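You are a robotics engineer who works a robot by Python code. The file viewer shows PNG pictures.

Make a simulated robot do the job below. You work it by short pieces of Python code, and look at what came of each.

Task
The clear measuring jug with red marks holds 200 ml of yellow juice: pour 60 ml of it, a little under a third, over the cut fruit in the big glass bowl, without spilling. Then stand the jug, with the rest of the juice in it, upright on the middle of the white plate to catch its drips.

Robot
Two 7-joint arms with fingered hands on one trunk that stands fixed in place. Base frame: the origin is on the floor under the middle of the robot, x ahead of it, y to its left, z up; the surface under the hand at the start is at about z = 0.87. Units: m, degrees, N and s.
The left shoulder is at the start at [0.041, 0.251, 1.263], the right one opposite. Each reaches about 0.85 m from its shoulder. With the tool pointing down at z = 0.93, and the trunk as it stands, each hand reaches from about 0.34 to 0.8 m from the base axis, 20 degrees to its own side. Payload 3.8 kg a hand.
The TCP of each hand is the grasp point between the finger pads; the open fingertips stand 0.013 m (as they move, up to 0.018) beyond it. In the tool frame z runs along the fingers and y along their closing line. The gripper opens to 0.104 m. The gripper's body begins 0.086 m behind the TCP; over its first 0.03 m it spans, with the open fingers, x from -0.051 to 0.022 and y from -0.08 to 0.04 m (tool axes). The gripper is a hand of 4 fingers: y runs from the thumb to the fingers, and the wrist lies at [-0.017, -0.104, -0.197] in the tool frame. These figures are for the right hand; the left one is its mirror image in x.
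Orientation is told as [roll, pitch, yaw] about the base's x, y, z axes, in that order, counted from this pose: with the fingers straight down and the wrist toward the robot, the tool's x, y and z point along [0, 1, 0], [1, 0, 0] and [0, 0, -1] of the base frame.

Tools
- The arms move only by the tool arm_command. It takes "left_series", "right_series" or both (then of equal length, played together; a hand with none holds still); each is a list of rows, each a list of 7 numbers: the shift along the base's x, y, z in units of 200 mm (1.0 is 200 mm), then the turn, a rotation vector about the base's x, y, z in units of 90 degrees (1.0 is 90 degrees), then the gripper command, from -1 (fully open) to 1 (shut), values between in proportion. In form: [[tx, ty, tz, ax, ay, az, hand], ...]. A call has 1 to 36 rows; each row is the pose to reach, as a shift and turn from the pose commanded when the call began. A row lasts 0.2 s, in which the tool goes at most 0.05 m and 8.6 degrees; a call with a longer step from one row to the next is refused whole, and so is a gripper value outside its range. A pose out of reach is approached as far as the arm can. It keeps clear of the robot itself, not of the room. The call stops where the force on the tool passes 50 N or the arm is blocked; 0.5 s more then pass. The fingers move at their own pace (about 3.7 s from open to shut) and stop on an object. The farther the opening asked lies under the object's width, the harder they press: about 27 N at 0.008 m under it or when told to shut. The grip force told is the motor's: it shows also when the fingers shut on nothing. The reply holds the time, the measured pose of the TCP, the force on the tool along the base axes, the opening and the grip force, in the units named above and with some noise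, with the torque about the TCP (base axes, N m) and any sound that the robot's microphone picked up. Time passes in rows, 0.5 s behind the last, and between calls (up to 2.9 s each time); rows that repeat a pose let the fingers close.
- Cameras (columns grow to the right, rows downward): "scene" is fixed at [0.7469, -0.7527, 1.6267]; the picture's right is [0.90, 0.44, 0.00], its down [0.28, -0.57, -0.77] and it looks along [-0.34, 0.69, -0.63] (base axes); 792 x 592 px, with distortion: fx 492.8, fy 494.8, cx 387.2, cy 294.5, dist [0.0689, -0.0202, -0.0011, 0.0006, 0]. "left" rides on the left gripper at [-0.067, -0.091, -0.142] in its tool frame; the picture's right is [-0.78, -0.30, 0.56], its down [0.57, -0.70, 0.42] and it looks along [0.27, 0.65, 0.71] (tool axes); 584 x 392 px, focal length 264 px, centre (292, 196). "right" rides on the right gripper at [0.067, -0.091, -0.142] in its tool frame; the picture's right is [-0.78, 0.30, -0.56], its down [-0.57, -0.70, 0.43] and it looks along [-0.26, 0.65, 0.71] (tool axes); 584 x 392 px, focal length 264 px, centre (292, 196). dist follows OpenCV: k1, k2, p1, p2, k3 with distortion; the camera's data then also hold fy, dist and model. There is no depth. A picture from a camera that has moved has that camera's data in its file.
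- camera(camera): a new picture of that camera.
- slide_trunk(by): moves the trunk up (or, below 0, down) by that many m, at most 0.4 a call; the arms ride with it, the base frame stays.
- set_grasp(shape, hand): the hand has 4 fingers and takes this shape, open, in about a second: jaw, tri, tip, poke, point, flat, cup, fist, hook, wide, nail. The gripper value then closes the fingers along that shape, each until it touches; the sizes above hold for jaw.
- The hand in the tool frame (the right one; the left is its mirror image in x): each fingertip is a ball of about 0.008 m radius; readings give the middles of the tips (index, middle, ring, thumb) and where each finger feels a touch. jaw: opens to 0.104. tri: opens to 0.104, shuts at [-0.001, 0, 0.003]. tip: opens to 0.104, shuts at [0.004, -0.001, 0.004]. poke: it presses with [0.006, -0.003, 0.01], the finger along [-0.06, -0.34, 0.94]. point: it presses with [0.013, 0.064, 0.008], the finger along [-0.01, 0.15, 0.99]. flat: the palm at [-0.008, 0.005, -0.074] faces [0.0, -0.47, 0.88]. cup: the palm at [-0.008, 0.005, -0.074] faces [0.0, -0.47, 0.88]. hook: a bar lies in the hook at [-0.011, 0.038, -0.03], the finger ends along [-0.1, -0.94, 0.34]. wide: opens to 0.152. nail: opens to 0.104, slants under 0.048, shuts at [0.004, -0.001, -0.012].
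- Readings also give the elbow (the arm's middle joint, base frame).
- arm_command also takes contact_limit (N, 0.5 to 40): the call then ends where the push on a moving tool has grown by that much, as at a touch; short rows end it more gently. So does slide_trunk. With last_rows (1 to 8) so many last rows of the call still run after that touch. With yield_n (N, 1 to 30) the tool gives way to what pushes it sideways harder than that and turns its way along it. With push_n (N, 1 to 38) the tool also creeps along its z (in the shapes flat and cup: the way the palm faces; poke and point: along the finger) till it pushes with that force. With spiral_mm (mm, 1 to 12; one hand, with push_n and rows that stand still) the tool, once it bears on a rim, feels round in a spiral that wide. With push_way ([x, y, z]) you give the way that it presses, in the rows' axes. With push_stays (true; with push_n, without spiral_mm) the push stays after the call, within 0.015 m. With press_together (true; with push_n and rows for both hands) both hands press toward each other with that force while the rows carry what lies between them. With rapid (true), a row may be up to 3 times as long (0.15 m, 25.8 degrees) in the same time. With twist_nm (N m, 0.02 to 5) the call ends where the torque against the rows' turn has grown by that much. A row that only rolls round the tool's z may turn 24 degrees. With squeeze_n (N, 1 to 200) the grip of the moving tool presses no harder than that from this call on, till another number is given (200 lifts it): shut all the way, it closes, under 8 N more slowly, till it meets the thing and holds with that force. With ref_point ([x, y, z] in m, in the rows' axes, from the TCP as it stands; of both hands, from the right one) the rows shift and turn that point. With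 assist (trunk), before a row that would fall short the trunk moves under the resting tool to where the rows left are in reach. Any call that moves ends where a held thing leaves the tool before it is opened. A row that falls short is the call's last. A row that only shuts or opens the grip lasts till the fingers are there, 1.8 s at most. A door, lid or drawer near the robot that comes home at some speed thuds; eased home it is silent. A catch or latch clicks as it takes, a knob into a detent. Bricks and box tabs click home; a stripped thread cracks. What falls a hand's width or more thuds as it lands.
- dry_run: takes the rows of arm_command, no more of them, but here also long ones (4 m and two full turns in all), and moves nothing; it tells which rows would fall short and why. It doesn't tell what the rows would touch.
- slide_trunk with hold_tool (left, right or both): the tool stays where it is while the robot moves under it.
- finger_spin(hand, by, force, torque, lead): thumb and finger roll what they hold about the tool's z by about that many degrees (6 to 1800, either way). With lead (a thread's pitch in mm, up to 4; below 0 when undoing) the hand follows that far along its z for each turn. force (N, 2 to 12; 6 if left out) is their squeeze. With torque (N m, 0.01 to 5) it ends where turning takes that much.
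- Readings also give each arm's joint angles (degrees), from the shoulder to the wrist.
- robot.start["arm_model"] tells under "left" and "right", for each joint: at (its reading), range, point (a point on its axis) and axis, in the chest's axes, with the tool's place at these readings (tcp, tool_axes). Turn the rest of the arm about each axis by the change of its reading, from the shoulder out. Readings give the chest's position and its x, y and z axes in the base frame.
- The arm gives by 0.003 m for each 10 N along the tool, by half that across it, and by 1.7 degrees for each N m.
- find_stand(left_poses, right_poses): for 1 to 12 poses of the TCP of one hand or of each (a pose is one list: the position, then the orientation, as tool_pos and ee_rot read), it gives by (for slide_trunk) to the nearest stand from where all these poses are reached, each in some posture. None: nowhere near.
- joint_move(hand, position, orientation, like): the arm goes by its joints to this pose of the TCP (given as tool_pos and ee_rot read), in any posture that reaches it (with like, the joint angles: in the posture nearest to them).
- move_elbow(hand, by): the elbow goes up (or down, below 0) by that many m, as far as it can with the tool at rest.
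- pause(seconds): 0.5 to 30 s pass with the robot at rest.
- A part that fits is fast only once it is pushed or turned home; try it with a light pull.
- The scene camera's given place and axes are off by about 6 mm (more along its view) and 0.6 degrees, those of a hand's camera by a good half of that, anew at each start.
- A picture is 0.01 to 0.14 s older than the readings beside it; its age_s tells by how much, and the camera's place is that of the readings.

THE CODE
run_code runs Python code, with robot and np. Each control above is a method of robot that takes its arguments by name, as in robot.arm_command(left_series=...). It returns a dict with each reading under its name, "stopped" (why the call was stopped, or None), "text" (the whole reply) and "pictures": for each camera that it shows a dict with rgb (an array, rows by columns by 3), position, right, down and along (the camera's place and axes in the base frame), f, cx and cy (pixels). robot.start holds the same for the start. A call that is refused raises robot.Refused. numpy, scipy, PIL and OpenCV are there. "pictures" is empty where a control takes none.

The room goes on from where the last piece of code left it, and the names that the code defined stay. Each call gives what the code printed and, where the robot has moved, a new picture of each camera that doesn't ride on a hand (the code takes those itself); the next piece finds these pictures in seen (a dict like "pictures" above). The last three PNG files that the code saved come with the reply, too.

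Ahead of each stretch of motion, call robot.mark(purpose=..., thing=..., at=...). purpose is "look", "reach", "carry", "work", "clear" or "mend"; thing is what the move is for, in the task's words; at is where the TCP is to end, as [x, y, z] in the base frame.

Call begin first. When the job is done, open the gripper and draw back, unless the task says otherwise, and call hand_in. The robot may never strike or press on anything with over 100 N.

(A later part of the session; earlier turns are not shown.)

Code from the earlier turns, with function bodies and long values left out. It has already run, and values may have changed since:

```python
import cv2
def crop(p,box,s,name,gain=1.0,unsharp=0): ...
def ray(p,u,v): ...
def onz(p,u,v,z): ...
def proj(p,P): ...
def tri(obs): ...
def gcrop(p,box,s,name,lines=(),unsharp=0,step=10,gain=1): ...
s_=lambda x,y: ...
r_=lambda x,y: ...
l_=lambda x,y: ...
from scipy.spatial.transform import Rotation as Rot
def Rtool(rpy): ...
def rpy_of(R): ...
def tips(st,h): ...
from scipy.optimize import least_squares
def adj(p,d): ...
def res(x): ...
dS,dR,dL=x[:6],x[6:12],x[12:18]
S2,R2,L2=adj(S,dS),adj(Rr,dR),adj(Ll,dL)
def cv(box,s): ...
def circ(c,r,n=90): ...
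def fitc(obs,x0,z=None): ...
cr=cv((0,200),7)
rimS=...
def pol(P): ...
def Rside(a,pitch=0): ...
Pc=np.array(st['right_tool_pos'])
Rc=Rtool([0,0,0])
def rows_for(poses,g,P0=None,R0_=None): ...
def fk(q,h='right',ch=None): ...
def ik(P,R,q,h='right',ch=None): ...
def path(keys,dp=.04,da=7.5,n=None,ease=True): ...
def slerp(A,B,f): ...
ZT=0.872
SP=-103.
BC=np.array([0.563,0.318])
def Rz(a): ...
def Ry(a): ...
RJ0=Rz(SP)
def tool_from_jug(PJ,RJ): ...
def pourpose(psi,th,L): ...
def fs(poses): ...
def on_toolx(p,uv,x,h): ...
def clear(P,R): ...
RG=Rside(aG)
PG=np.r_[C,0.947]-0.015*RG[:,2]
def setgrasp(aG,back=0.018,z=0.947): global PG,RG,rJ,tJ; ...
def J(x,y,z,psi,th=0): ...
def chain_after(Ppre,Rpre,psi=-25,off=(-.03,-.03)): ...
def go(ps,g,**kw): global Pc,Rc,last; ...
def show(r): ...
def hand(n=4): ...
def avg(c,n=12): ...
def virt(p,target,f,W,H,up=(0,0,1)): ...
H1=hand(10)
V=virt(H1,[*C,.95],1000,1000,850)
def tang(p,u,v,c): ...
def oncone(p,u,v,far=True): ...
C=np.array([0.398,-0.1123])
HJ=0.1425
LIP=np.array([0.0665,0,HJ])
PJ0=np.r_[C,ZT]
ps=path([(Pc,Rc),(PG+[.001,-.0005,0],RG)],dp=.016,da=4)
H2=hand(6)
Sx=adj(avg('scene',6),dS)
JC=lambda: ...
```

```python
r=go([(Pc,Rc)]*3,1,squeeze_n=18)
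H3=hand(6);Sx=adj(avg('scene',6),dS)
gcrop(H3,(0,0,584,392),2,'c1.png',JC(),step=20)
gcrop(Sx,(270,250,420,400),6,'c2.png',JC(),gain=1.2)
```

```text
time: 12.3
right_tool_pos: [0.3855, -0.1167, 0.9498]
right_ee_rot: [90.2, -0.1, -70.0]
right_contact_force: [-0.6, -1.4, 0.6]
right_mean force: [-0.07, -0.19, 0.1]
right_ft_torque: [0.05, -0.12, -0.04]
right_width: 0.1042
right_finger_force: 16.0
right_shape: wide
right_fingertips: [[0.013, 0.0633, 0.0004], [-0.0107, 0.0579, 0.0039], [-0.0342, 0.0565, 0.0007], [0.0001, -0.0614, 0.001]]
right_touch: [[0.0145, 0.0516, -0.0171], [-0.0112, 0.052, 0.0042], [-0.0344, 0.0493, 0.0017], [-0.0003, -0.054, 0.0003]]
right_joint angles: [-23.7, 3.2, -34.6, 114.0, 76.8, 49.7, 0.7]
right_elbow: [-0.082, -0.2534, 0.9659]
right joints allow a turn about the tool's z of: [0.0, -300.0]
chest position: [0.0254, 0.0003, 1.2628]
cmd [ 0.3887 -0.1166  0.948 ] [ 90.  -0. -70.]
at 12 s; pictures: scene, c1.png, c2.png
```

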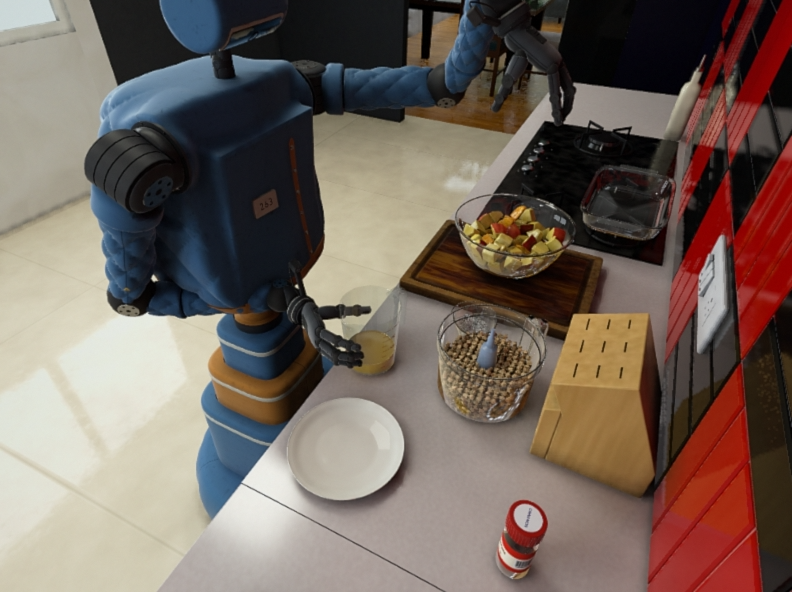

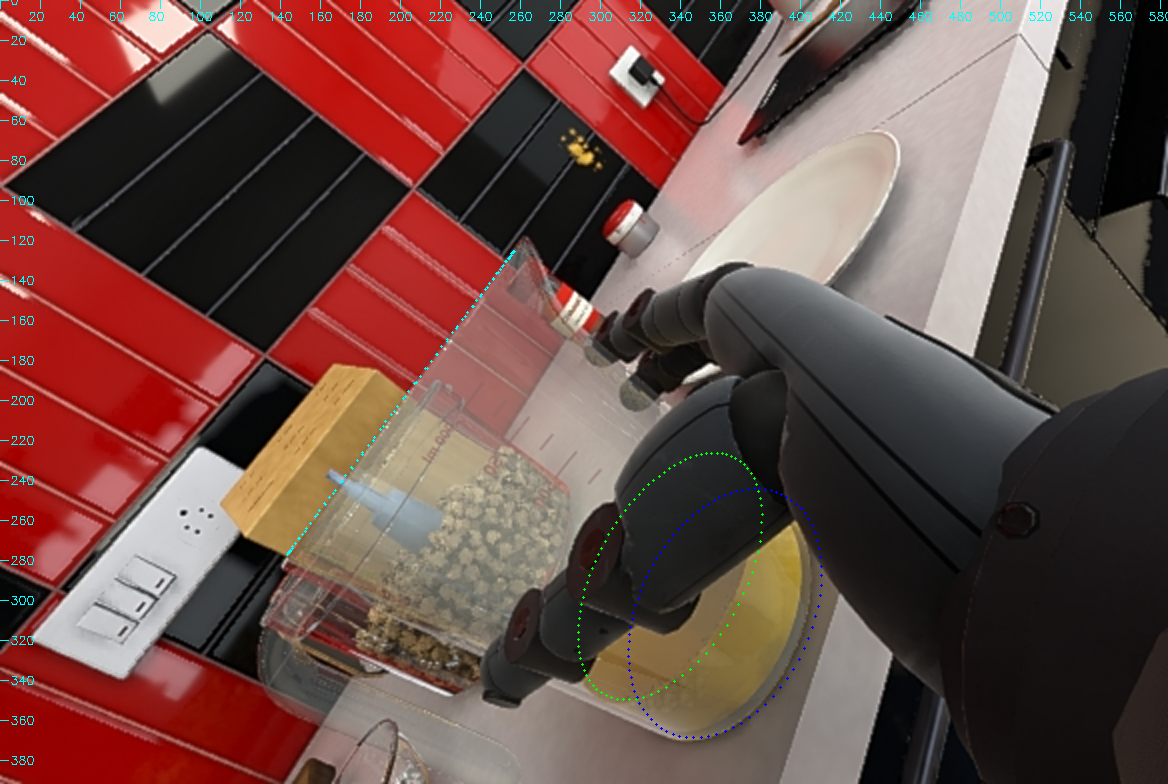

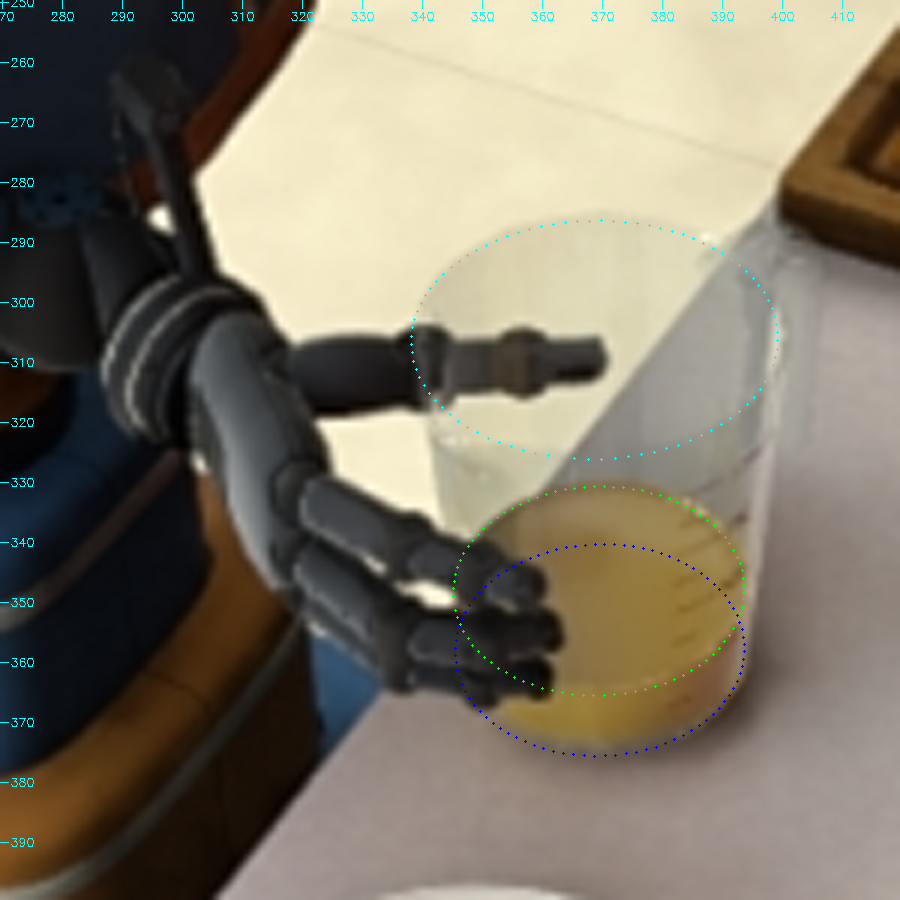

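```python
PJ1=np.r_[C+[.003,.002],ZT]
tJ=RJ0.T@(Pc+[-.002,0,.001]-PJ1);rJ=RJ0.T@Rc
ps=path([(Pc,Rc),J(.411,-.109,.892,-98),J(.425,-.103,.925,-88)],dp=.016,da=4)
dr=robot.dry_run(right_series=rows_for(ps,1))['text'];print(len(ps),dr)
if dr.startswith('every'):
    robot.mark(purpose="carry",thing="measuring jug",at=[0.46,0.29,1.12])
    r=go(ps,1)
    r=robot.pause(seconds=3);last=r;show(r)
    H4=hand(8);Sx=adj(avg('scene',8),dS);r4=r
    gcrop(H4,(0,0,584,392),2,'c1.png',step=20)
    gcrop(Sx,(300,230,450,380),6,'c2.png',gain=1.2)
```

```text
6 every row is in reach
right fingertips at the last pose, as now bent (base frame): [[0.448, -0.163, 1.016], [0.447, -0.157, 0.992], [0.444, -0.157, 0.969], [0.376, -0.061, 1.003]]
time: 14.0
right_tool_pos: [0.4104, -0.1131, 1.0034]
right_ee_rot: [89.9, 0.1, -55.2]
right_contact_force: [0.4, 0.2, -4.2]
right_ft_torque: [-0.05, 0.04, 0.01]
right_width: 0.0996
right_finger_force: 17.8
right_shape: wide
right_fingertips: [[0.0135, 0.0643, 0.0009], [-0.0107, 0.0579, 0.0039], [-0.0342, 0.0565, 0.0007], [0.0009, -0.0612, 0.0007]]
right_touch: [[0.0134, 0.0513, -0.0165], [-0.0113, 0.0523, 0.0046], [-0.0339, 0.0501, 0.0015], [0.002, -0.0514, -0.0083]]
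right_joint angles: [-18.1, 14.9, -34.0, 126.9, 103.1, 40.2, -17.3]
right_elbow: [-0.0516, -0.3164, 0.9574]
right joints allow a turn about the tool's z of: [50.0, -210.0]
chest position: [0.0248, 0.0007, 1.2618]
cmd [ 0.4128 -0.1128  1.002 ] [ 90.   0. -55.]
time: 17.0
right_tool_pos: [0.4102, -0.1131, 1.0032]
right_ee_rot: [89.9, 0.0, -55.2]
right_contact_force: [-0.1, 0.1, -3.2]
right_mean force: [-0.07, -0.14, -3.5]
right_ft_torque: [-0.09, 0.04, 0.0]
right_width: 0.1035
right_finger_force: 18.0
right_shape: wide
right_fingertips: [[0.0135, 0.0643, 0.0009], [-0.0107, 0.0579, 0.0039], [-0.0346, 0.0553, -0.0002], [-0.0003, -0.0593, 0.0013]]
right_touch: [[0.0129, 0.053, -0.0163], [-0.0113, 0.0527, 0.0035], [-0.0336, 0.0511, 0.0016], [0.0009, -0.0522, -0.003]]
right_joint angles: [-18.1, 14.9, -34.0, 126.9, 103.0, 40.2, -17.2]
right_elbow: [-0.0517, -0.3184, 0.9606]
chest position: [0.0246, 0.0008, 1.2619]
at 17 s; pictures: scene, c1.png, c2.png
```

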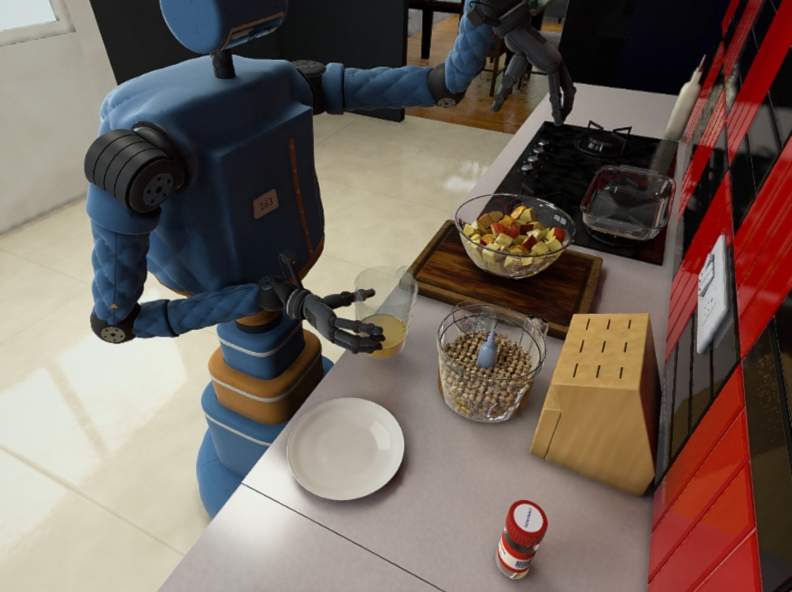

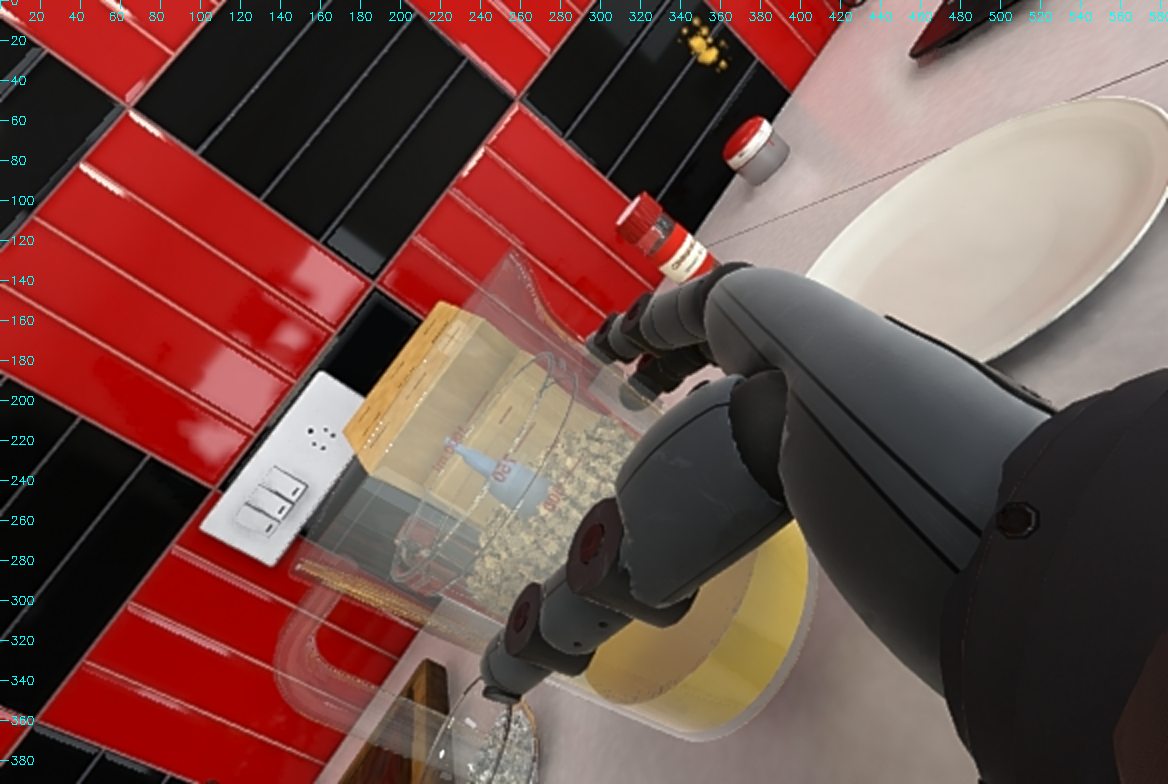

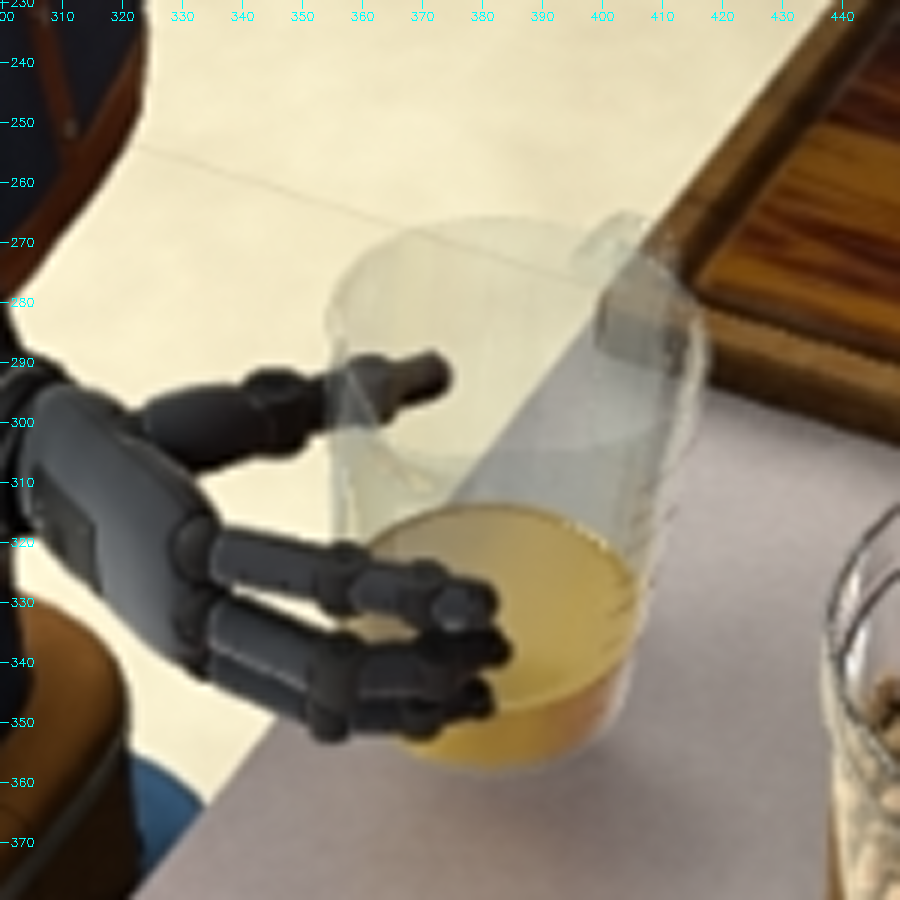

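```python
def intool(p,r):
    P=np.array(r['right_tool_pos']);R=Rtool(r['right_ee_rot']);q=dict(p)
    q['position']=R.T@(p['position']-P)
    for k in('right','down','along'):q[k]=R.T@p[k]
    return q
CT={k:v for k,v in intool(H4,r4).items() if k not in('rgb','f32')};print(CT)
def tv(H): return virt(dict(CT,f32=H['f32']),[0.01,0,0.015],800,1000,900,up=(1,0,0))
gcrop(tv(H2),(0,0,1000,900),1,'c1.png',step=50,gain=1.25,unsharp=1)
gcrop(tv(H3),(0,0,1000,900),1,'c2.png',step=50,gain=1.25,unsharp=1)
gcrop(tv(H4),(0,0,1000,900),1,'c3.png',step=50,gain=1.25,unsharp=1)
```

```text
{'position': array([ 0.06637425, -0.09545356, -0.14511211]), 'right': array([-0.77257367,  0.30371716, -0.55760902]), 'down': array([-0.57724346, -0.70167575,  0.41768814]), 'along': array([-0.26441291,  0.64456742,  0.71739444]), 'f': 264.5, 'cx': 292.0, 'cy': 196.0, 'age_s': 0.03}
at 17 s; pictures: c1.png, c2.png, c3.png
```

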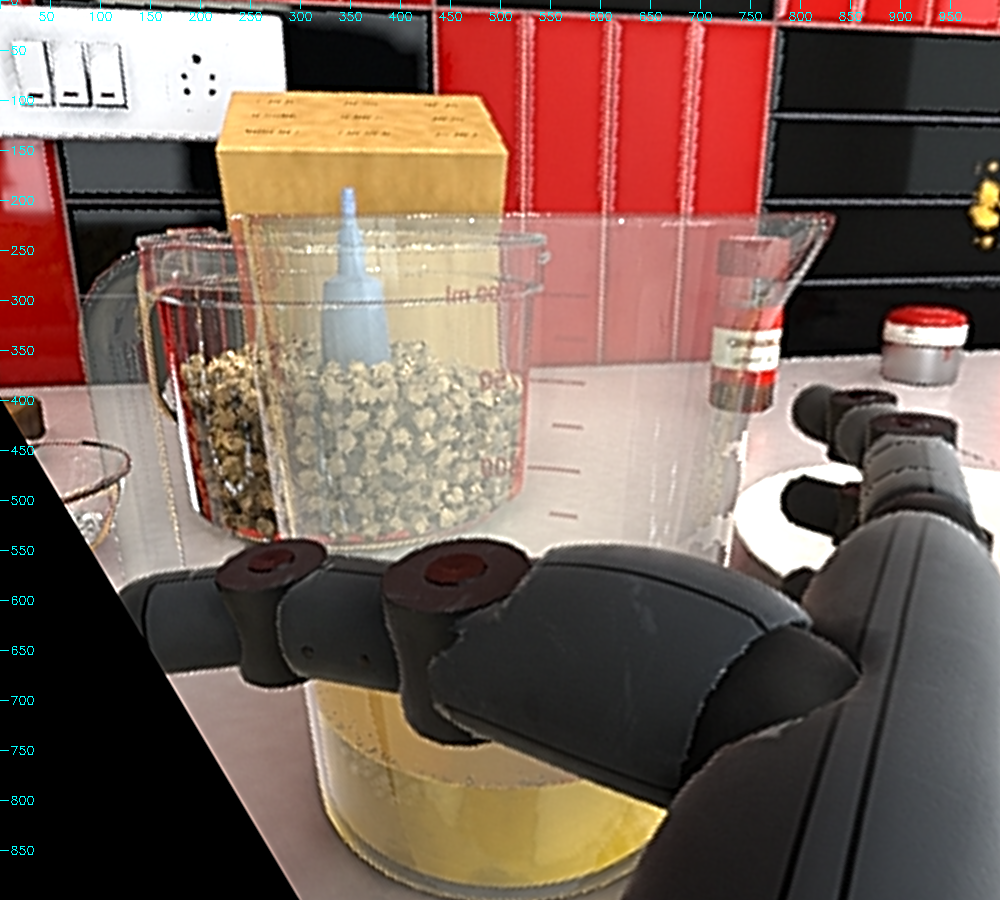

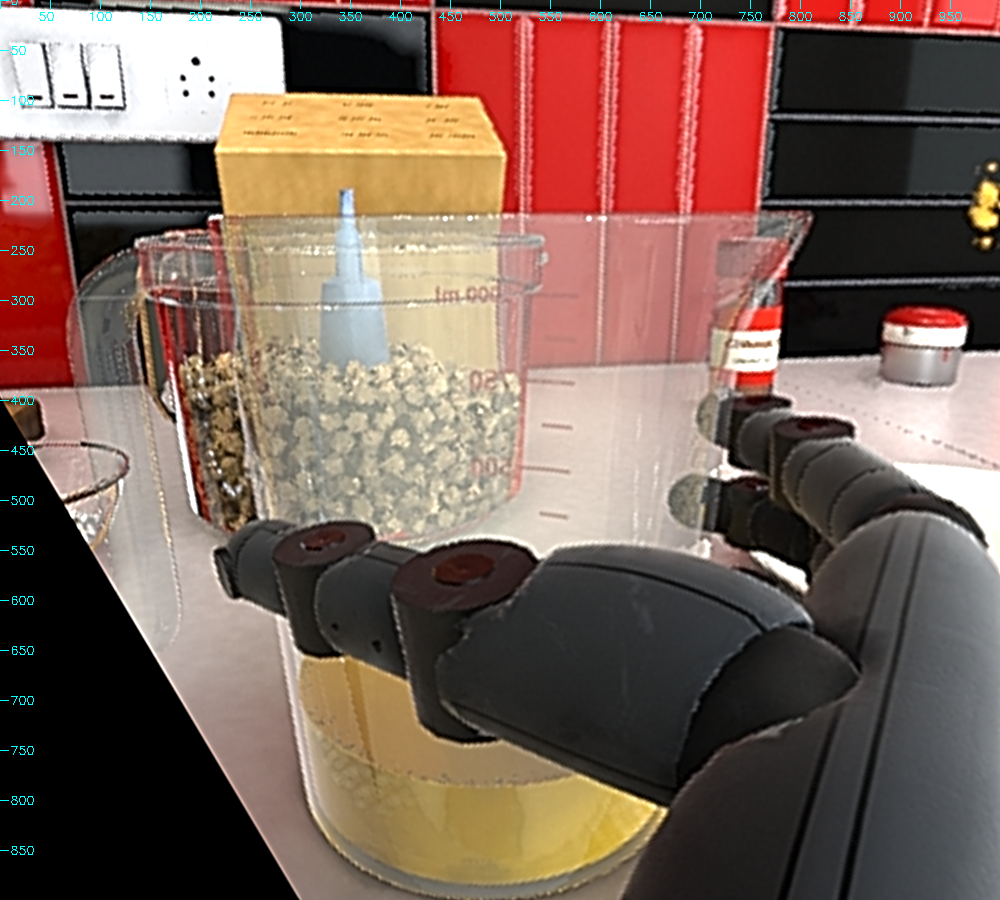

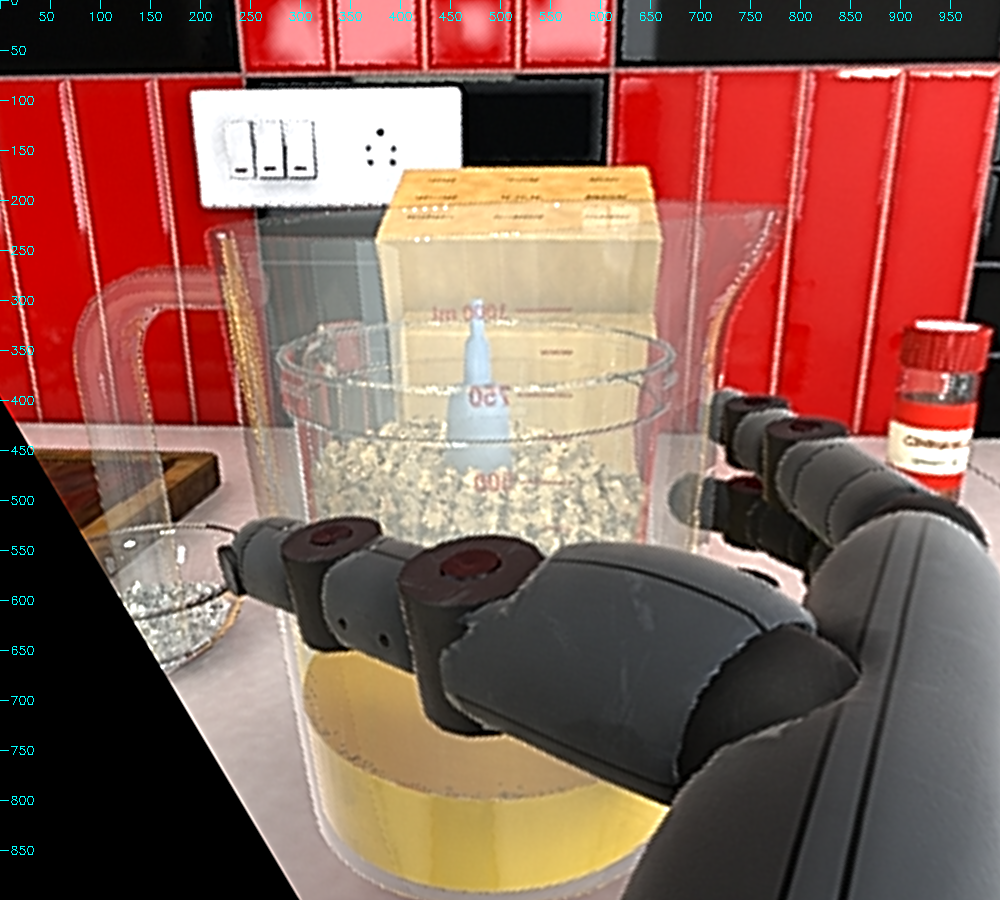

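```python
VT={k:v for k,v in tv(H4).items() if k not in('rgb','f32')}
JM=dict(r0=.0505,r1=.0585,H=.1425,RL=.0665,maz=69.,m1000=.1188,m750=.0925,m500=.065)
def jcam(p,t,R):
    q=dict(p);q['position']=R.T@(p['position']-t)
    for k in('right','down','along'):q[k]=R.T@p[k]
    return q
def rout(z,M=JM): return M['r0']+(M['r1']-M['r0'])*z/M['H']
def cdist(q,X,uv):
    pr=proj(q,X);a=pr;b=np.roll(pr,-1,0);d=b-a;t=np.clip(((uv-a)*d).sum(1)/((d*d).sum(1)+1e-12),0,1)
    return np.linalg.norm(a+t[:,None]*d-uv,axis=1).min()
def jres(p,t,R,F,M=JM):
    q=jcam(p,t,R);o=q['position'];out=[]
    for uv in F.get('sil',[]):
        r=ray(q,*uv);t0=-(o[:2]@r[:2])/(r[:2]@r[:2]);X=o+(t0+np.linspace(-.02,.02,41))[:,None]*r
        out.append((np.linalg.norm(X[:,:2],axis=1)-rout(X[:,2],M)).min()/t0*q['f'])
    for uv in F.get('rim',[]): out.append(cdist(q,circ([0,0,M['H']],M['r1']),np.array(uv)))
    for uv in F.get('base',[]): out.append(cdist(q,circ([0,0,0.0005],M['r0']-.0005),np.array(uv))*.7)
    if 'lip' in F: out+=list(proj(q,[M['RL'],0,M['H']])[0]-F['lip'])
    for k in('m1000','m750','m500'):
        if k in F: a=np.radians(M['maz']);rr=rout(M[k],M);out+=list(proj(q,[rr*np.cos(a),rr*np.sin(a),M[k]])[0]-F[k])
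    return np.array(out)
F2=dict(sil=[(231,217),(262,420),(272,490),(308,690),(320,780),(750,420),(742,480),(731,560)],rim=[(235,215),(400,215),(700,215)],lip=(835,216),base=[(330,825),(380,870),(450,895),(540,900),(620,885)],m1000=(588,296),m750=(585,383),m500=(579,471))
F3=dict(sil=[(210,218),(240,410),(254,490),(288,690),(304,780),(727,400),(708,550)],rim=[(214,217),(400,217),(700,214)],lip=(812,214),base=[(315,825),(365,870),(440,896),(620,882)],m1000=(578,296),m750=(574,383),m500=(570,471))
F4=dict(sil=[(213,232),(240,400),(256,490),(289,680),(305,770),(701,520),(697,545)],rim=[(500,199),(650,201),(300,211),(420,239),(330,241)],lip=(781,211),base=[(315,820),(370,872),(450,898),(620,885)],m1000=(572,310),m750=(571,395),m500=(570,483))
P2=np.array([0.3853,-0.1151,0.949]);RR2=Rtool([90.1,0,-70])
ks=list(JM)
def f(x):
    M=dict(zip(ks,x[4:]));t=np.r_[x[:3]];R=Rz(x[3])
    a=jres(VT,RR2.T@(t-P2),RR2.T@R,F2,M)
    b=jres(V,t,R,dict(sil=[(251,178),(286,450),(297,540),(719,335),(701,480),(691,560)],base=[(322,718),(360,762),(420,786),(480,794)],lip=(767,180),m1000=(650,253),m500=(632,431)),M)*.7
    c=jres(S2,t,R,dict(rim=rimS),M)*1.5
    return np.r_[a,b,c,(x[3]+103)/1.]
s=least_squares(f,np.r_[C,ZT,SP,[JM[k] for k in ks]],x_scale=[.001]*3+[1]+[.001]*4+[1]+[.001]*3);print(s.x.round(4),s.fun.round(1))
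JM.update(dict(zip(ks,s.x[4:])));SP=s.x[3]
tT=RR2.T@(s.x[:3]-P2);RT=RR2.T@Rz(SP)
def fitjug(F,t0,R0):
    s=least_squares(lambda x:jres(VT,t0+x[:3],Rot.from_rotvec(x[3:]).as_matrix()@R0,F),np.r_[0,0,0,0,-.02,0],x_scale=[.001]*3+[.01]*3)
    t=t0+s.x[:3];R=Rot.from_rotvec(s.x[3:]).as_matrix()@R0
    print('base',t.round(4),'mid',(t+R[:,2]*.075).round(4),'axis',R[:,2].round(3),'turn',np.degrees(s.x[3:]).round(1),'rms',s.fun.std().round(1));return t,R
fitjug(F2,tT,RT);fitjug(F3,tT,RT);t4,R4=fitjug(F4,tT,RT)
```

```text
[ 3.990000e-01 -1.117000e-01  8.710000e-01 -1.077195e+02  5.010000e-02
  5.890000e-02  1.432000e-01  7.000000e-02  7.192840e+01  1.197000e-01
  9.390000e-02  6.640000e-02] [ 0.3  0.8  1.6 -2.7 -0.9 -2.8 -1.3  0.3  0.5  0.4  0.1  2.8  0.3  2.5
  2.2  3.3 -1.5 -2.6  0.3 -0.2 -1.  -0.1  0.6 -0.1 -1.  -0.6 -0.   1.3
  1.6  1.7  0.8  0.9  0.5  0.2  2.1  3.3 -0.9  0.2  1.2  0.2  0.9  1.5
  1.2  1.6  1.8  0.4  0.7  1.4  0.9  0.1  0.6  0.2 -4.7]
base [-0.0784  0.0017  0.0145] mid [-0.0034  0.0016  0.0144] axis [ 1.    -0.001 -0.001] turn [-0.3  0.1 -0.1] rms 1.5
base [-0.0784 -0.0019  0.0163] mid [-0.0034 -0.002   0.0172] axis [ 1.    -0.002  0.012] turn [-2.1 -0.6 -0.2] rms 2.5
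base [-0.0801 -0.0015  0.0146] mid [-0.0054 -0.0007  0.0215] axis [0.996 0.011 0.091] turn [-3.4 -5.1  0.5] rms 2.8
at 17 s; pictures: none, as the robot has not moved
```

```python
r=robot.pause(seconds=2);last=r;show(r)
H5=hand(8);r5=r
gcrop(tv(H5),(0,0,1000,900),1,'c1.png',step=50,gain=1.25,unsharp=1)
d=dict(tv(H5));d['f32']=128+4*(tv(H5)['f32']-tv(H4)['f32']);gcrop(d,(0,0,1000,900),1,'c2.png',step=50)
```

```text
time: 19.0
right_tool_pos: [0.4102, -0.1131, 1.0032]
right_ee_rot: [89.9, 0.0, -55.2]
right_contact_force: [0.9, 0.3, -2.5]
right_mean force: [-0.04, -0.15, -3.52]
right_ft_torque: [-0.04, 0.05, -0.02]
right_width: 0.1037
right_finger_force: 17.6
right_shape: wide
right_fingertips: [[0.0135, 0.064, -0.0001], [-0.0107, 0.0579, 0.0039], [-0.0346, 0.0553, -0.0002], [-0.0003, -0.0593, 0.0013]]
right_touch: [[0.0125, 0.0505, -0.0158], [-0.0115, 0.0517, 0.0034], [-0.0335, 0.0501, 0.0008], [0.0013, -0.0528, -0.0033]]
right_joint angles: [-18.1, 14.9, -34.0, 126.9, 103.0, 40.2, -17.2]
right_elbow: [-0.0517, -0.3184, 0.9606]
chest position: [0.0246, 0.0008, 1.2619]
at 19 s; pictures: scene, c1.png, c2.png
```

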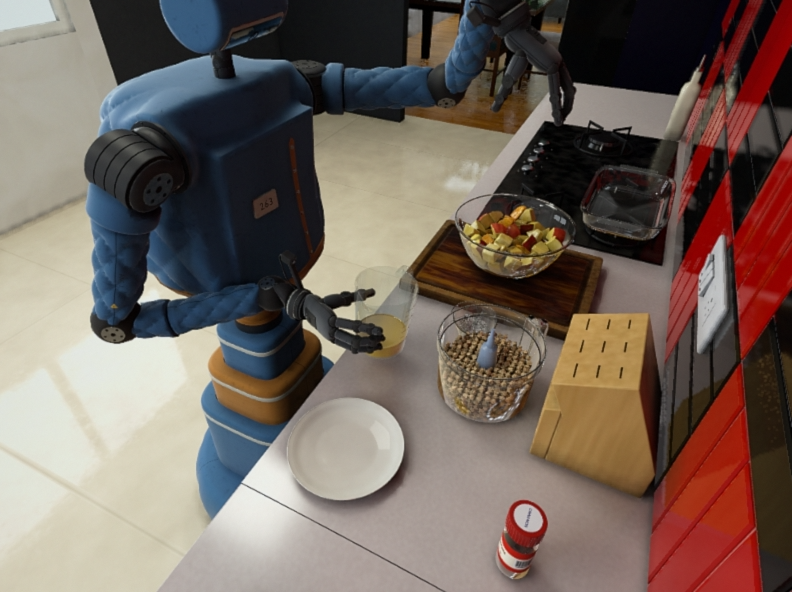

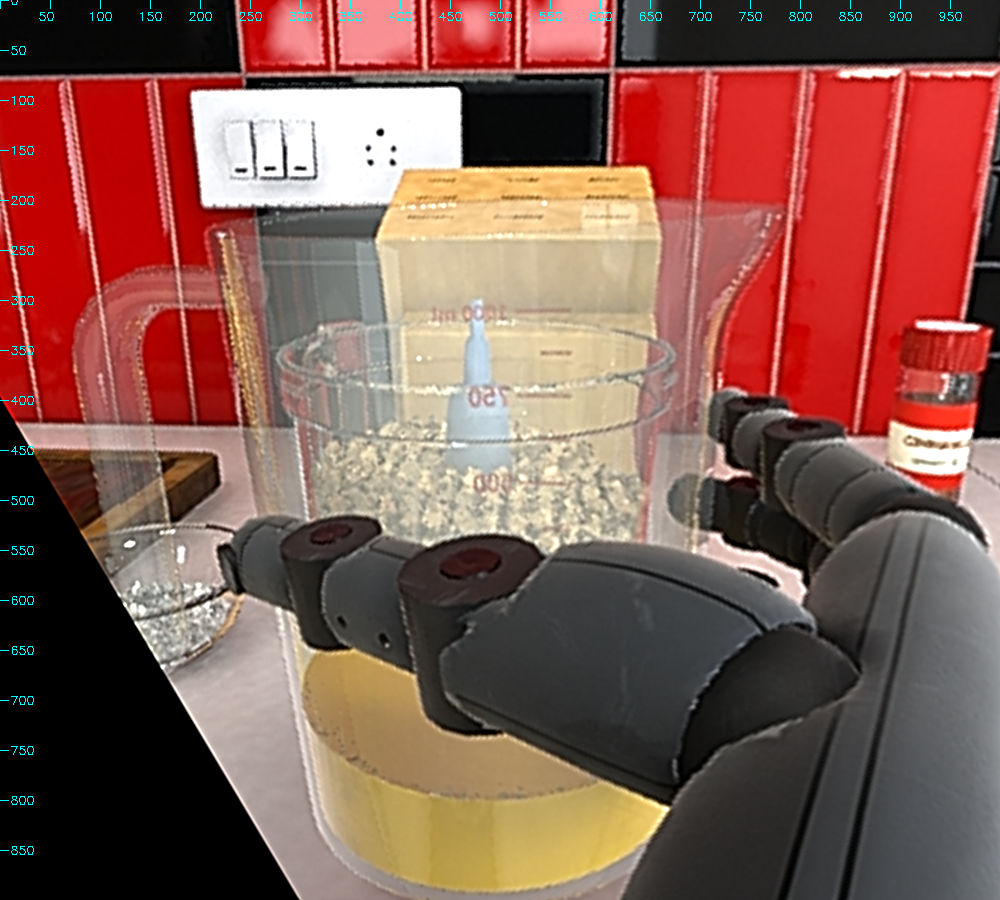

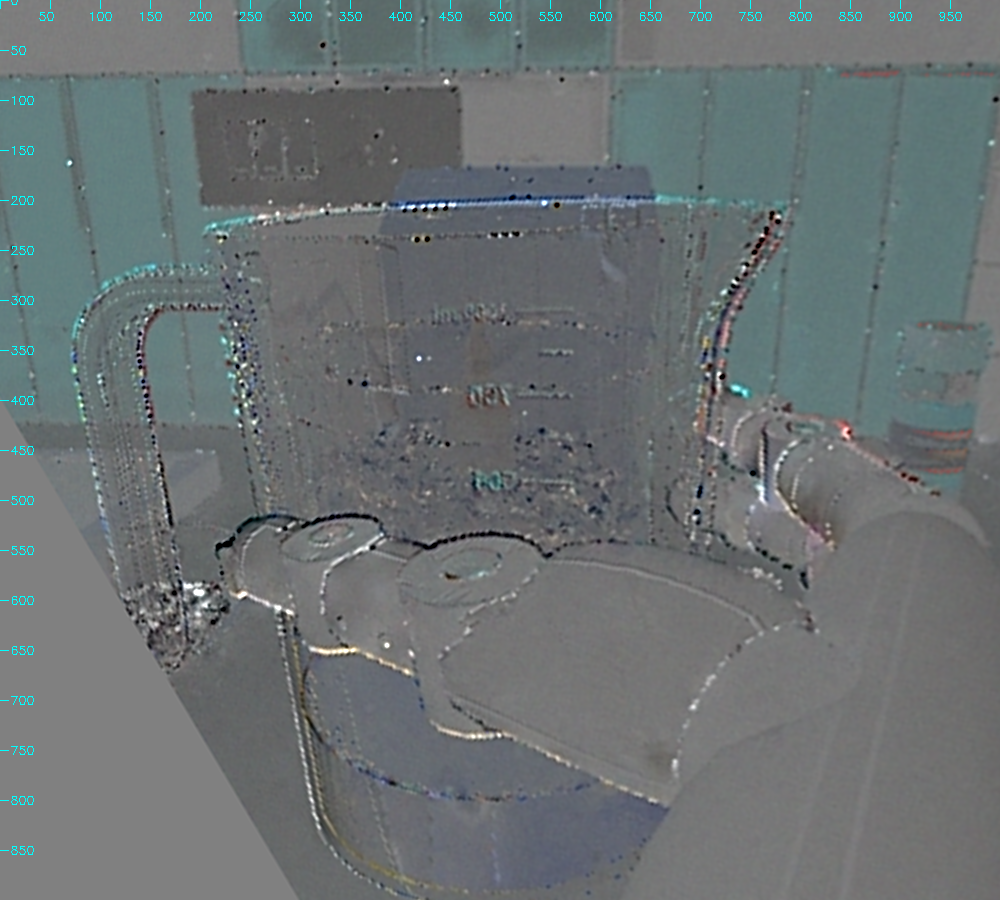

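```python
ZB=0.004
def rin(z): return 0.0489+(z-ZB)*0.0615
zz=np.linspace(ZB,JM['H'],400)
def vol(n,d):
    # volume with n.X<=d in jug frame (ml)
    h=np.hypot(n[0],n[1])+1e-9;r=rin(zz);c=np.clip((d-n[2]*zz)/h/r,-1,1)
    return np.trapezoid(r*r*(np.pi-np.arccos(c)+c*np.sqrt(1-c*c)),zz)*1e6
for k in('m500','m750','m1000'):print(k,vol([0,0,1],JM[k]).round())
for th in range(60,82,2):
    n=np.array([-np.sin(np.radians(th)),0,np.cos(np.radians(th))])
    print(th,[vol(n,n@p).round() for p in ([.0675,0,.143],[rin(.143),0,.143],[rin(.112)+.0005,0,.112])])
def usejug(t,R):
    global tJ,rJ
    R=R@Rz(2.5)
    rJ=R.T;tJ=-R.T@t
usejug(t4,R4);LIP=np.array([.069,0,.143])
def jugnow(P=None,R=None):
    P=Pc if P is None else P;R=Rc if R is None else R
    RJ=R@rJ.T;return P-RJ@tJ,RJ
PJ,RJ=jugnow();print(PJ,Rot.from_matrix(RJ).as_euler('ZYX',degrees=True))
HS=np.array([[-.0346,.055,0,.009],[-.035,.058,-.017,.011],[-.035,.054,-.045,.014],[-.035,.029,-.081,.016],[-.011,.057,-.042,.013],[-.011,.032,-.08,.016],[.013,.052,-.04,.013],[.012,.031,-.08,.016],[-.033,.005,-.105,.018],[-.03,-.02,-.125,.02],[-.017,-.06,-.145,.04],[-.017,-.104,-.197,.045]])
def bowlclear(P,R):
    X=P+HS[:,:3]@R.T;rad=HS[:,3]
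    PJ,RJ=jugnow(P,R);Y=PJ+np.r_[circ([0,0,0],.05,24),circ([0,0,.07],.055,24)]@RJ.T
    f=lambda X:np.hypot(np.linalg.norm(X[:,:2]-BC,axis=1)-.14,X[:,2]-1.017)
    return (f(X)-rad).min().round(3),(X[:,2]-rad).min().round(3),f(Y).min().round(3),Y[:,2].min().round(3)
for psi,off in ((-25,(-.03,-.03)),(-25,(-.025,-.015)),(-25,(-.02,0)),(-35,(-.02,-.015)),(-15,(-.03,-.015))):
    L=np.r_[BC+off,1.075];d=Rz(psi)[:,0]
    ch=path([(Pc,Rc),J(.44,-.065,.99,-74),J(.46,.06,1.05,-55),pourpose(psi-5,15,L+[-.0,-.03,.11]),pourpose(psi,45,L+[0,0,.06]),pourpose(psi,60,L+[0,0,.03]),pourpose(psi,80,L)],n=34,ease=False)
    print(psi,off,robot.dry_run(right_series=rows_for(ch,1))['text'].split('\n')[0][:150])
    print([bowlclear(*pourpose(psi,th,L)) for th in (60,70,75)])
```

```text
m500 505.0
m750 754.0
m1000 1001.0
60 [np.float64(267.0), np.float64(378.0), np.float64(206.0)]
62 [np.float64(227.0), np.float64(336.0), np.float64(181.0)]
64 [np.float64(190.0), np.float64(296.0), np.float64(158.0)]
66 [np.float64(156.0), np.float64(257.0), np.float64(136.0)]
68 [np.float64(124.0), np.float64(220.0), np.float64(116.0)]
70 [np.float64(96.0), np.float64(185.0), np.float64(97.0)]
72 [np.float64(70.0), np.float64(153.0), np.float64(79.0)]
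74 [np.float64(47.0), np.float64(123.0), np.float64(63.0)]
76 [np.float64(28.0), np.float64(94.0), np.float64(48.0)]
78 [np.float64(14.0), np.float64(69.0), np.float64(34.0)]
80 [np.float64(4.0), np.float64(46.0), np.float64(22.0)]
[ 0.423905   -0.10311977  0.9218742 ] [-93.46653094  -2.77599004  -4.46584214]
-25 (-0.03, -0.03) every row is in reach
[(np.float64(-0.006), np.float64(0.992), np.float64(0.012), np.float64(1.02)), (np.float64(-0.007), np.float64(1.007), np.float64(0.034), np.float64(1.044)), (np.float64(0.002), np.float64(1.016), np.float64(0.045), np.float64(1.056))]
-25 (-0.025, -0.015) every row is in reach
[(np.float64(-0.002), np.float64(0.992), np.float64(0.012), np.float64(1.02)), (np.float64(-0.01), np.float64(1.007), np.float64(0.033), np.float64(1.044)), (np.float64(-0.001), np.float64(1.016), np.float64(0.045), np.float64(1.056))]
-25 (-0.02, 0) every row is in reach
[(np.float64(-0.01), np.float64(0.992), np.float64(0.012), np.float64(1.02)), (np.float64(-0.005), np.float64(1.007), np.float64(0.033), np.float64(1.044)), (np.float64(-0.001), np.float64(1.016), np.float64(0.045), np.float64(1.056))]
-35 (-0.02, -0.015) every row is in reach
[(np.float64(-0.006), np.float64(0.992), np.float64(0.004), np.float64(1.02)), (np.float64(-0.005), np.float64(1.007), np.float64(0.029), np.float64(1.044)), (np.float64(-0.001), np.float64(1.016), np.float64(0.041), np.float64(1.056))]
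-15 (-0.03, -0.015) every row is in reach
[(np.float64(-0.006), np.float64(0.992), np.float64(0.02), np.float64(1.02)), (np.float64(-0.008), np.float64(1.007), np.float64(0.038), np.float64(1.044)), (np.float64(0.001), np.float64(1.016), np.float64(0.049), np.float64(1.056))]
at 19 s; pictures: scene
```

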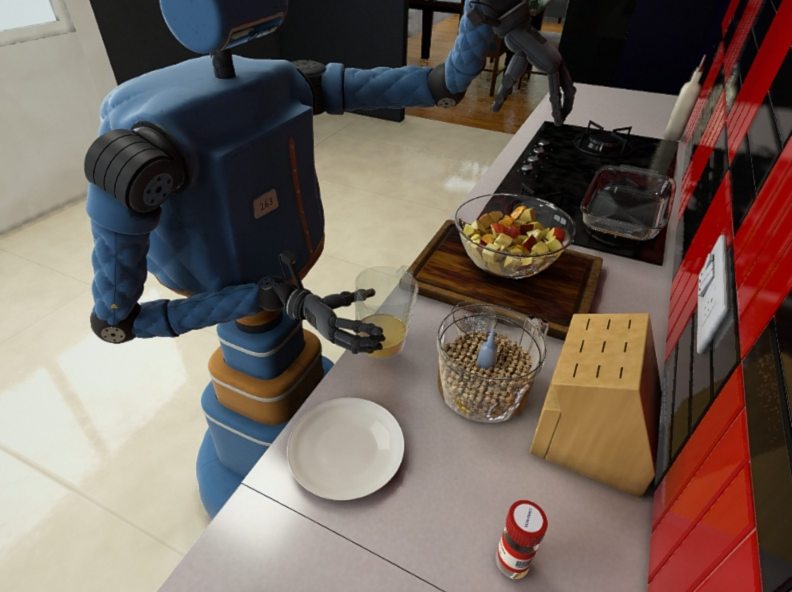

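```python
print(tang(V,64,150,BC))
def pourpose(psi,th,L,roll=0):
    RJ=Rz(psi)@Ry(th)@Rz(roll);return tool_from_jug(L-RJ@LIP,RJ)
for psi,off,roll in ((-25,(-.015,0),0),(-25,(-.015,0),-6),(-20,(-.015,0),-6),(-20,(-.005,.01),-6),(-25,(-.005,.01),-6),(-20,(.01,.02),-6)):
    for z in np.arange(1.07,1.13,.002):
        L=np.r_[BC+off,z]
        if bowlclear(*pourpose(psi,63,L,roll))[0]>=.012 and bowlclear(*pourpose(psi,63,L,roll))[1]>1.012:break
    ch=path([(Pc,Rc),J(.44,-.065,.99,-74),J(.46,.06,1.05,-55),pourpose(psi-5,15,L+[-.0,-.03,.1]),pourpose(psi,45,L+[0,0,.04],roll),pourpose(psi,62,L,roll),pourpose(psi,76,L-[0,0,.02],roll)],n=34,ease=False)
    print(psi,off,roll,round(z,3),bowlclear(*pourpose(psi,63,L,roll)),robot.dry_run(right_series=rows_for(ch,1))['text'].split('\n')[0][:150])
# fruit height
cb=cv((445,180),7)
for a,b in [((478,360),(298,1085)),((430,285),(232,1125)),((665,475),(455,985)),((762,445),(402,893)),((298,412),(372,1115)),((410,415),(455,1125))]:
    print(tri([(S2,*cb([a])[0]),(L2,*l_(*b))]))
```

```text
(np.float64(0.1401), np.float64(1.0129))
-25 (-0.015, 0) 0 1.108 (np.float64(0.013), np.float64(1.029), np.float64(0.044), np.float64(1.06)) every row is in reach
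-25 (-0.015, 0) -6 1.098 (np.float64(0.013), np.float64(1.025), np.float64(0.034), np.float64(1.05)) every row is in reach
-20 (-0.015, 0) -6 1.098 (np.float64(0.012), np.float64(1.025), np.float64(0.034), np.float64(1.05)) every row is in reach
-20 (-0.005, 0.01) -6 1.098 (np.float64(0.013), np.float64(1.025), np.float64(0.033), np.float64(1.05)) every row is in reach
-25 (-0.005, 0.01) -6 1.098 (np.float64(0.012), np.float64(1.025), np.float64(0.033), np.float64(1.05)) every row is in reach
-20 (0.01, 0.02) -6 1.092 (np.float64(0.013), np.float64(1.019), np.float64(0.027), np.float64(1.044)) every row is in reach
(array([0.5497, 0.3209, 0.9824]), [array([-6.6,  0.7]), array([-7.3, -8.7])])
(array([0.5337, 0.3567, 0.9906]), [array([-1.4,  0.2]), array([-1.6, -1.9])])
(array([0.5928, 0.2247, 1.0062]), [array([-24.7,   0.1]), array([-26.6, -30.6])])
(array([0.6277, 0.2221, 1.0238]), [array([-21.8,   2.2]), array([-22.2, -23. ])])
(array([0.512 , 0.289 , 0.9701]), [array([-0.4,  0. ]), array([-0.5, -0.6])])
(array([0.5249, 0.255 , 0.9939]), [array([-14.1,  -0.7]), array([-17.8, -22.3])])
at 19 s; pictures: scene
```

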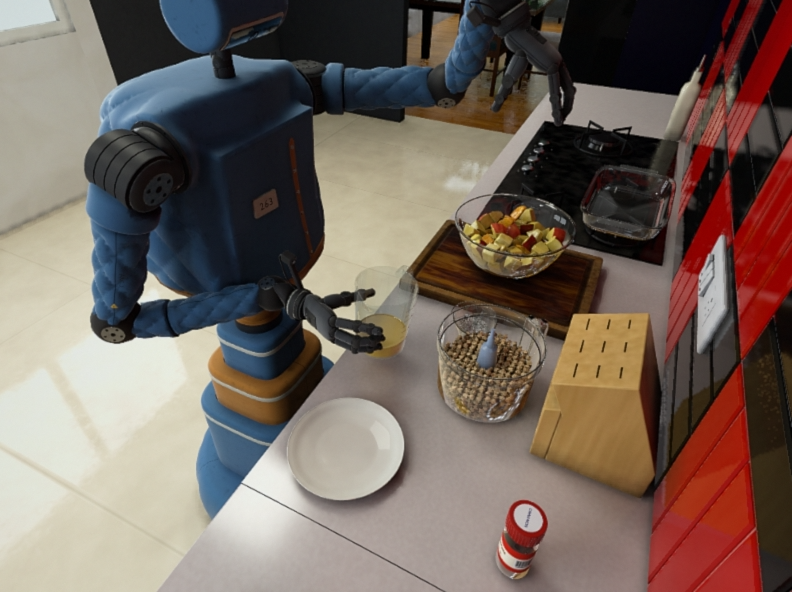

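```python
PSI=-25;LXY=BC+[-.012,.004];ROLL=-5
ps=path([(Pc,Rc),J(.44,-.065,.99,-76),J(.46,.06,1.05,-57),J(.475,.24,1.055,-36,3),pourpose(PSI-1,22,np.r_[LXY+[-.005,-.012],1.178],-2),pourpose(PSI,48,np.r_[LXY,1.135],ROLL)],dp=.028,da=4.5)
print(len(ps),np.array([bowlclear(*p) for p in ps]).min(0))
dr=robot.dry_run(right_series=rows_for(ps,1))['text'];print(dr)
if dr.startswith('every') and len(ps)<=36:
    robot.mark(purpose="carry",thing="measuring jug",at=[float(v) for v in ps[-1][0]])
    r=go(ps,1)
    r=robot.pause(seconds=3);last=r;show(r)
    H6=hand(8);S6=adj(avg('scene',8),dS);r6=r;L6=adj(avg('left',4),dL)
    gcrop(tv(H6),(0,0,1000,900),1,'c1.png',step=50,gain=1.1,unsharp=1)
    gcrop(S6,(410,90,600,290),5,'c2.png',gain=1.2)
    gcrop(H6,(0,0,584,392),2,'c3.png',step=20)
```

```text
29 [0.026 0.943 0.035 0.923]
every row is in reach
right fingertips at the last pose, as now bent (base frame): [[0.523, 0.36, 1.104], [0.503, 0.371, 1.094], [0.486, 0.376, 1.079], [0.422, 0.333, 1.172]]
time: 26.0
right_tool_pos: [0.467, 0.3472, 1.1343]
right_ee_rot: [126.3, 37.5, 19.3]
right_contact_force: [0.2, -0.5, -3.4]
right_ft_torque: [-0.07, -0.04, -0.04]
right_width: 0.1033
right_finger_force: 18.3
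right_shape: wide
right_fingertips: [[0.0135, 0.064, -0.0001], [-0.0111, 0.0572, 0.0045], [-0.0345, 0.0556, 0.0011], [0.001, -0.0607, 0.001]]
right_touch: [[0.0134, 0.0507, -0.0149], [-0.0107, 0.0518, 0.0043], [-0.0338, 0.0503, 0.0011], [0.0011, -0.0524, -0.0021]]
right_joint angles: [63.5, -14.4, -87.5, 70.9, 147.3, 25.3, 52.3]
right_elbow: [0.3049, -0.1436, 1.1131]
right joints allow a turn about the tool's z of: [80.0, -30.0]
chest position: [0.0252, 0.0012, 1.2631]
cmd [0.4685 0.3474 1.1335] [126.5  37.7  19.3]
time: 29.0
right_tool_pos: [0.4671, 0.3472, 1.1343]
right_ee_rot: [126.3, 37.5, 19.4]
right_contact_force: [0.1, 0.2, -4.1]
right_mean force: [-0.04, -0.06, -3.65]
right_ft_torque: [-0.08, -0.06, -0.02]
right_width: 0.1033
right_finger_force: 17.8
right_shape: wide
right_fingertips: [[0.0135, 0.064, -0.0001], [-0.0111, 0.0572, 0.0045], [-0.0345, 0.0556, 0.0011], [0.0001, -0.0599, 0.0009]]
right_touch: [[0.0127, 0.051, -0.0152], [-0.0107, 0.0518, 0.0043], [-0.0337, 0.0491, 0.0011], [0.0009, -0.053, -0.0017]]
right_joint angles: [63.5, -14.4, -87.5, 70.8, 147.3, 25.3, 52.3]
right_elbow: [0.3049, -0.1436, 1.1131]
chest position: [0.0252, 0.0013, 1.2631]
at 29 s; pictures: scene, c1.png, c2.png, c3.png
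```

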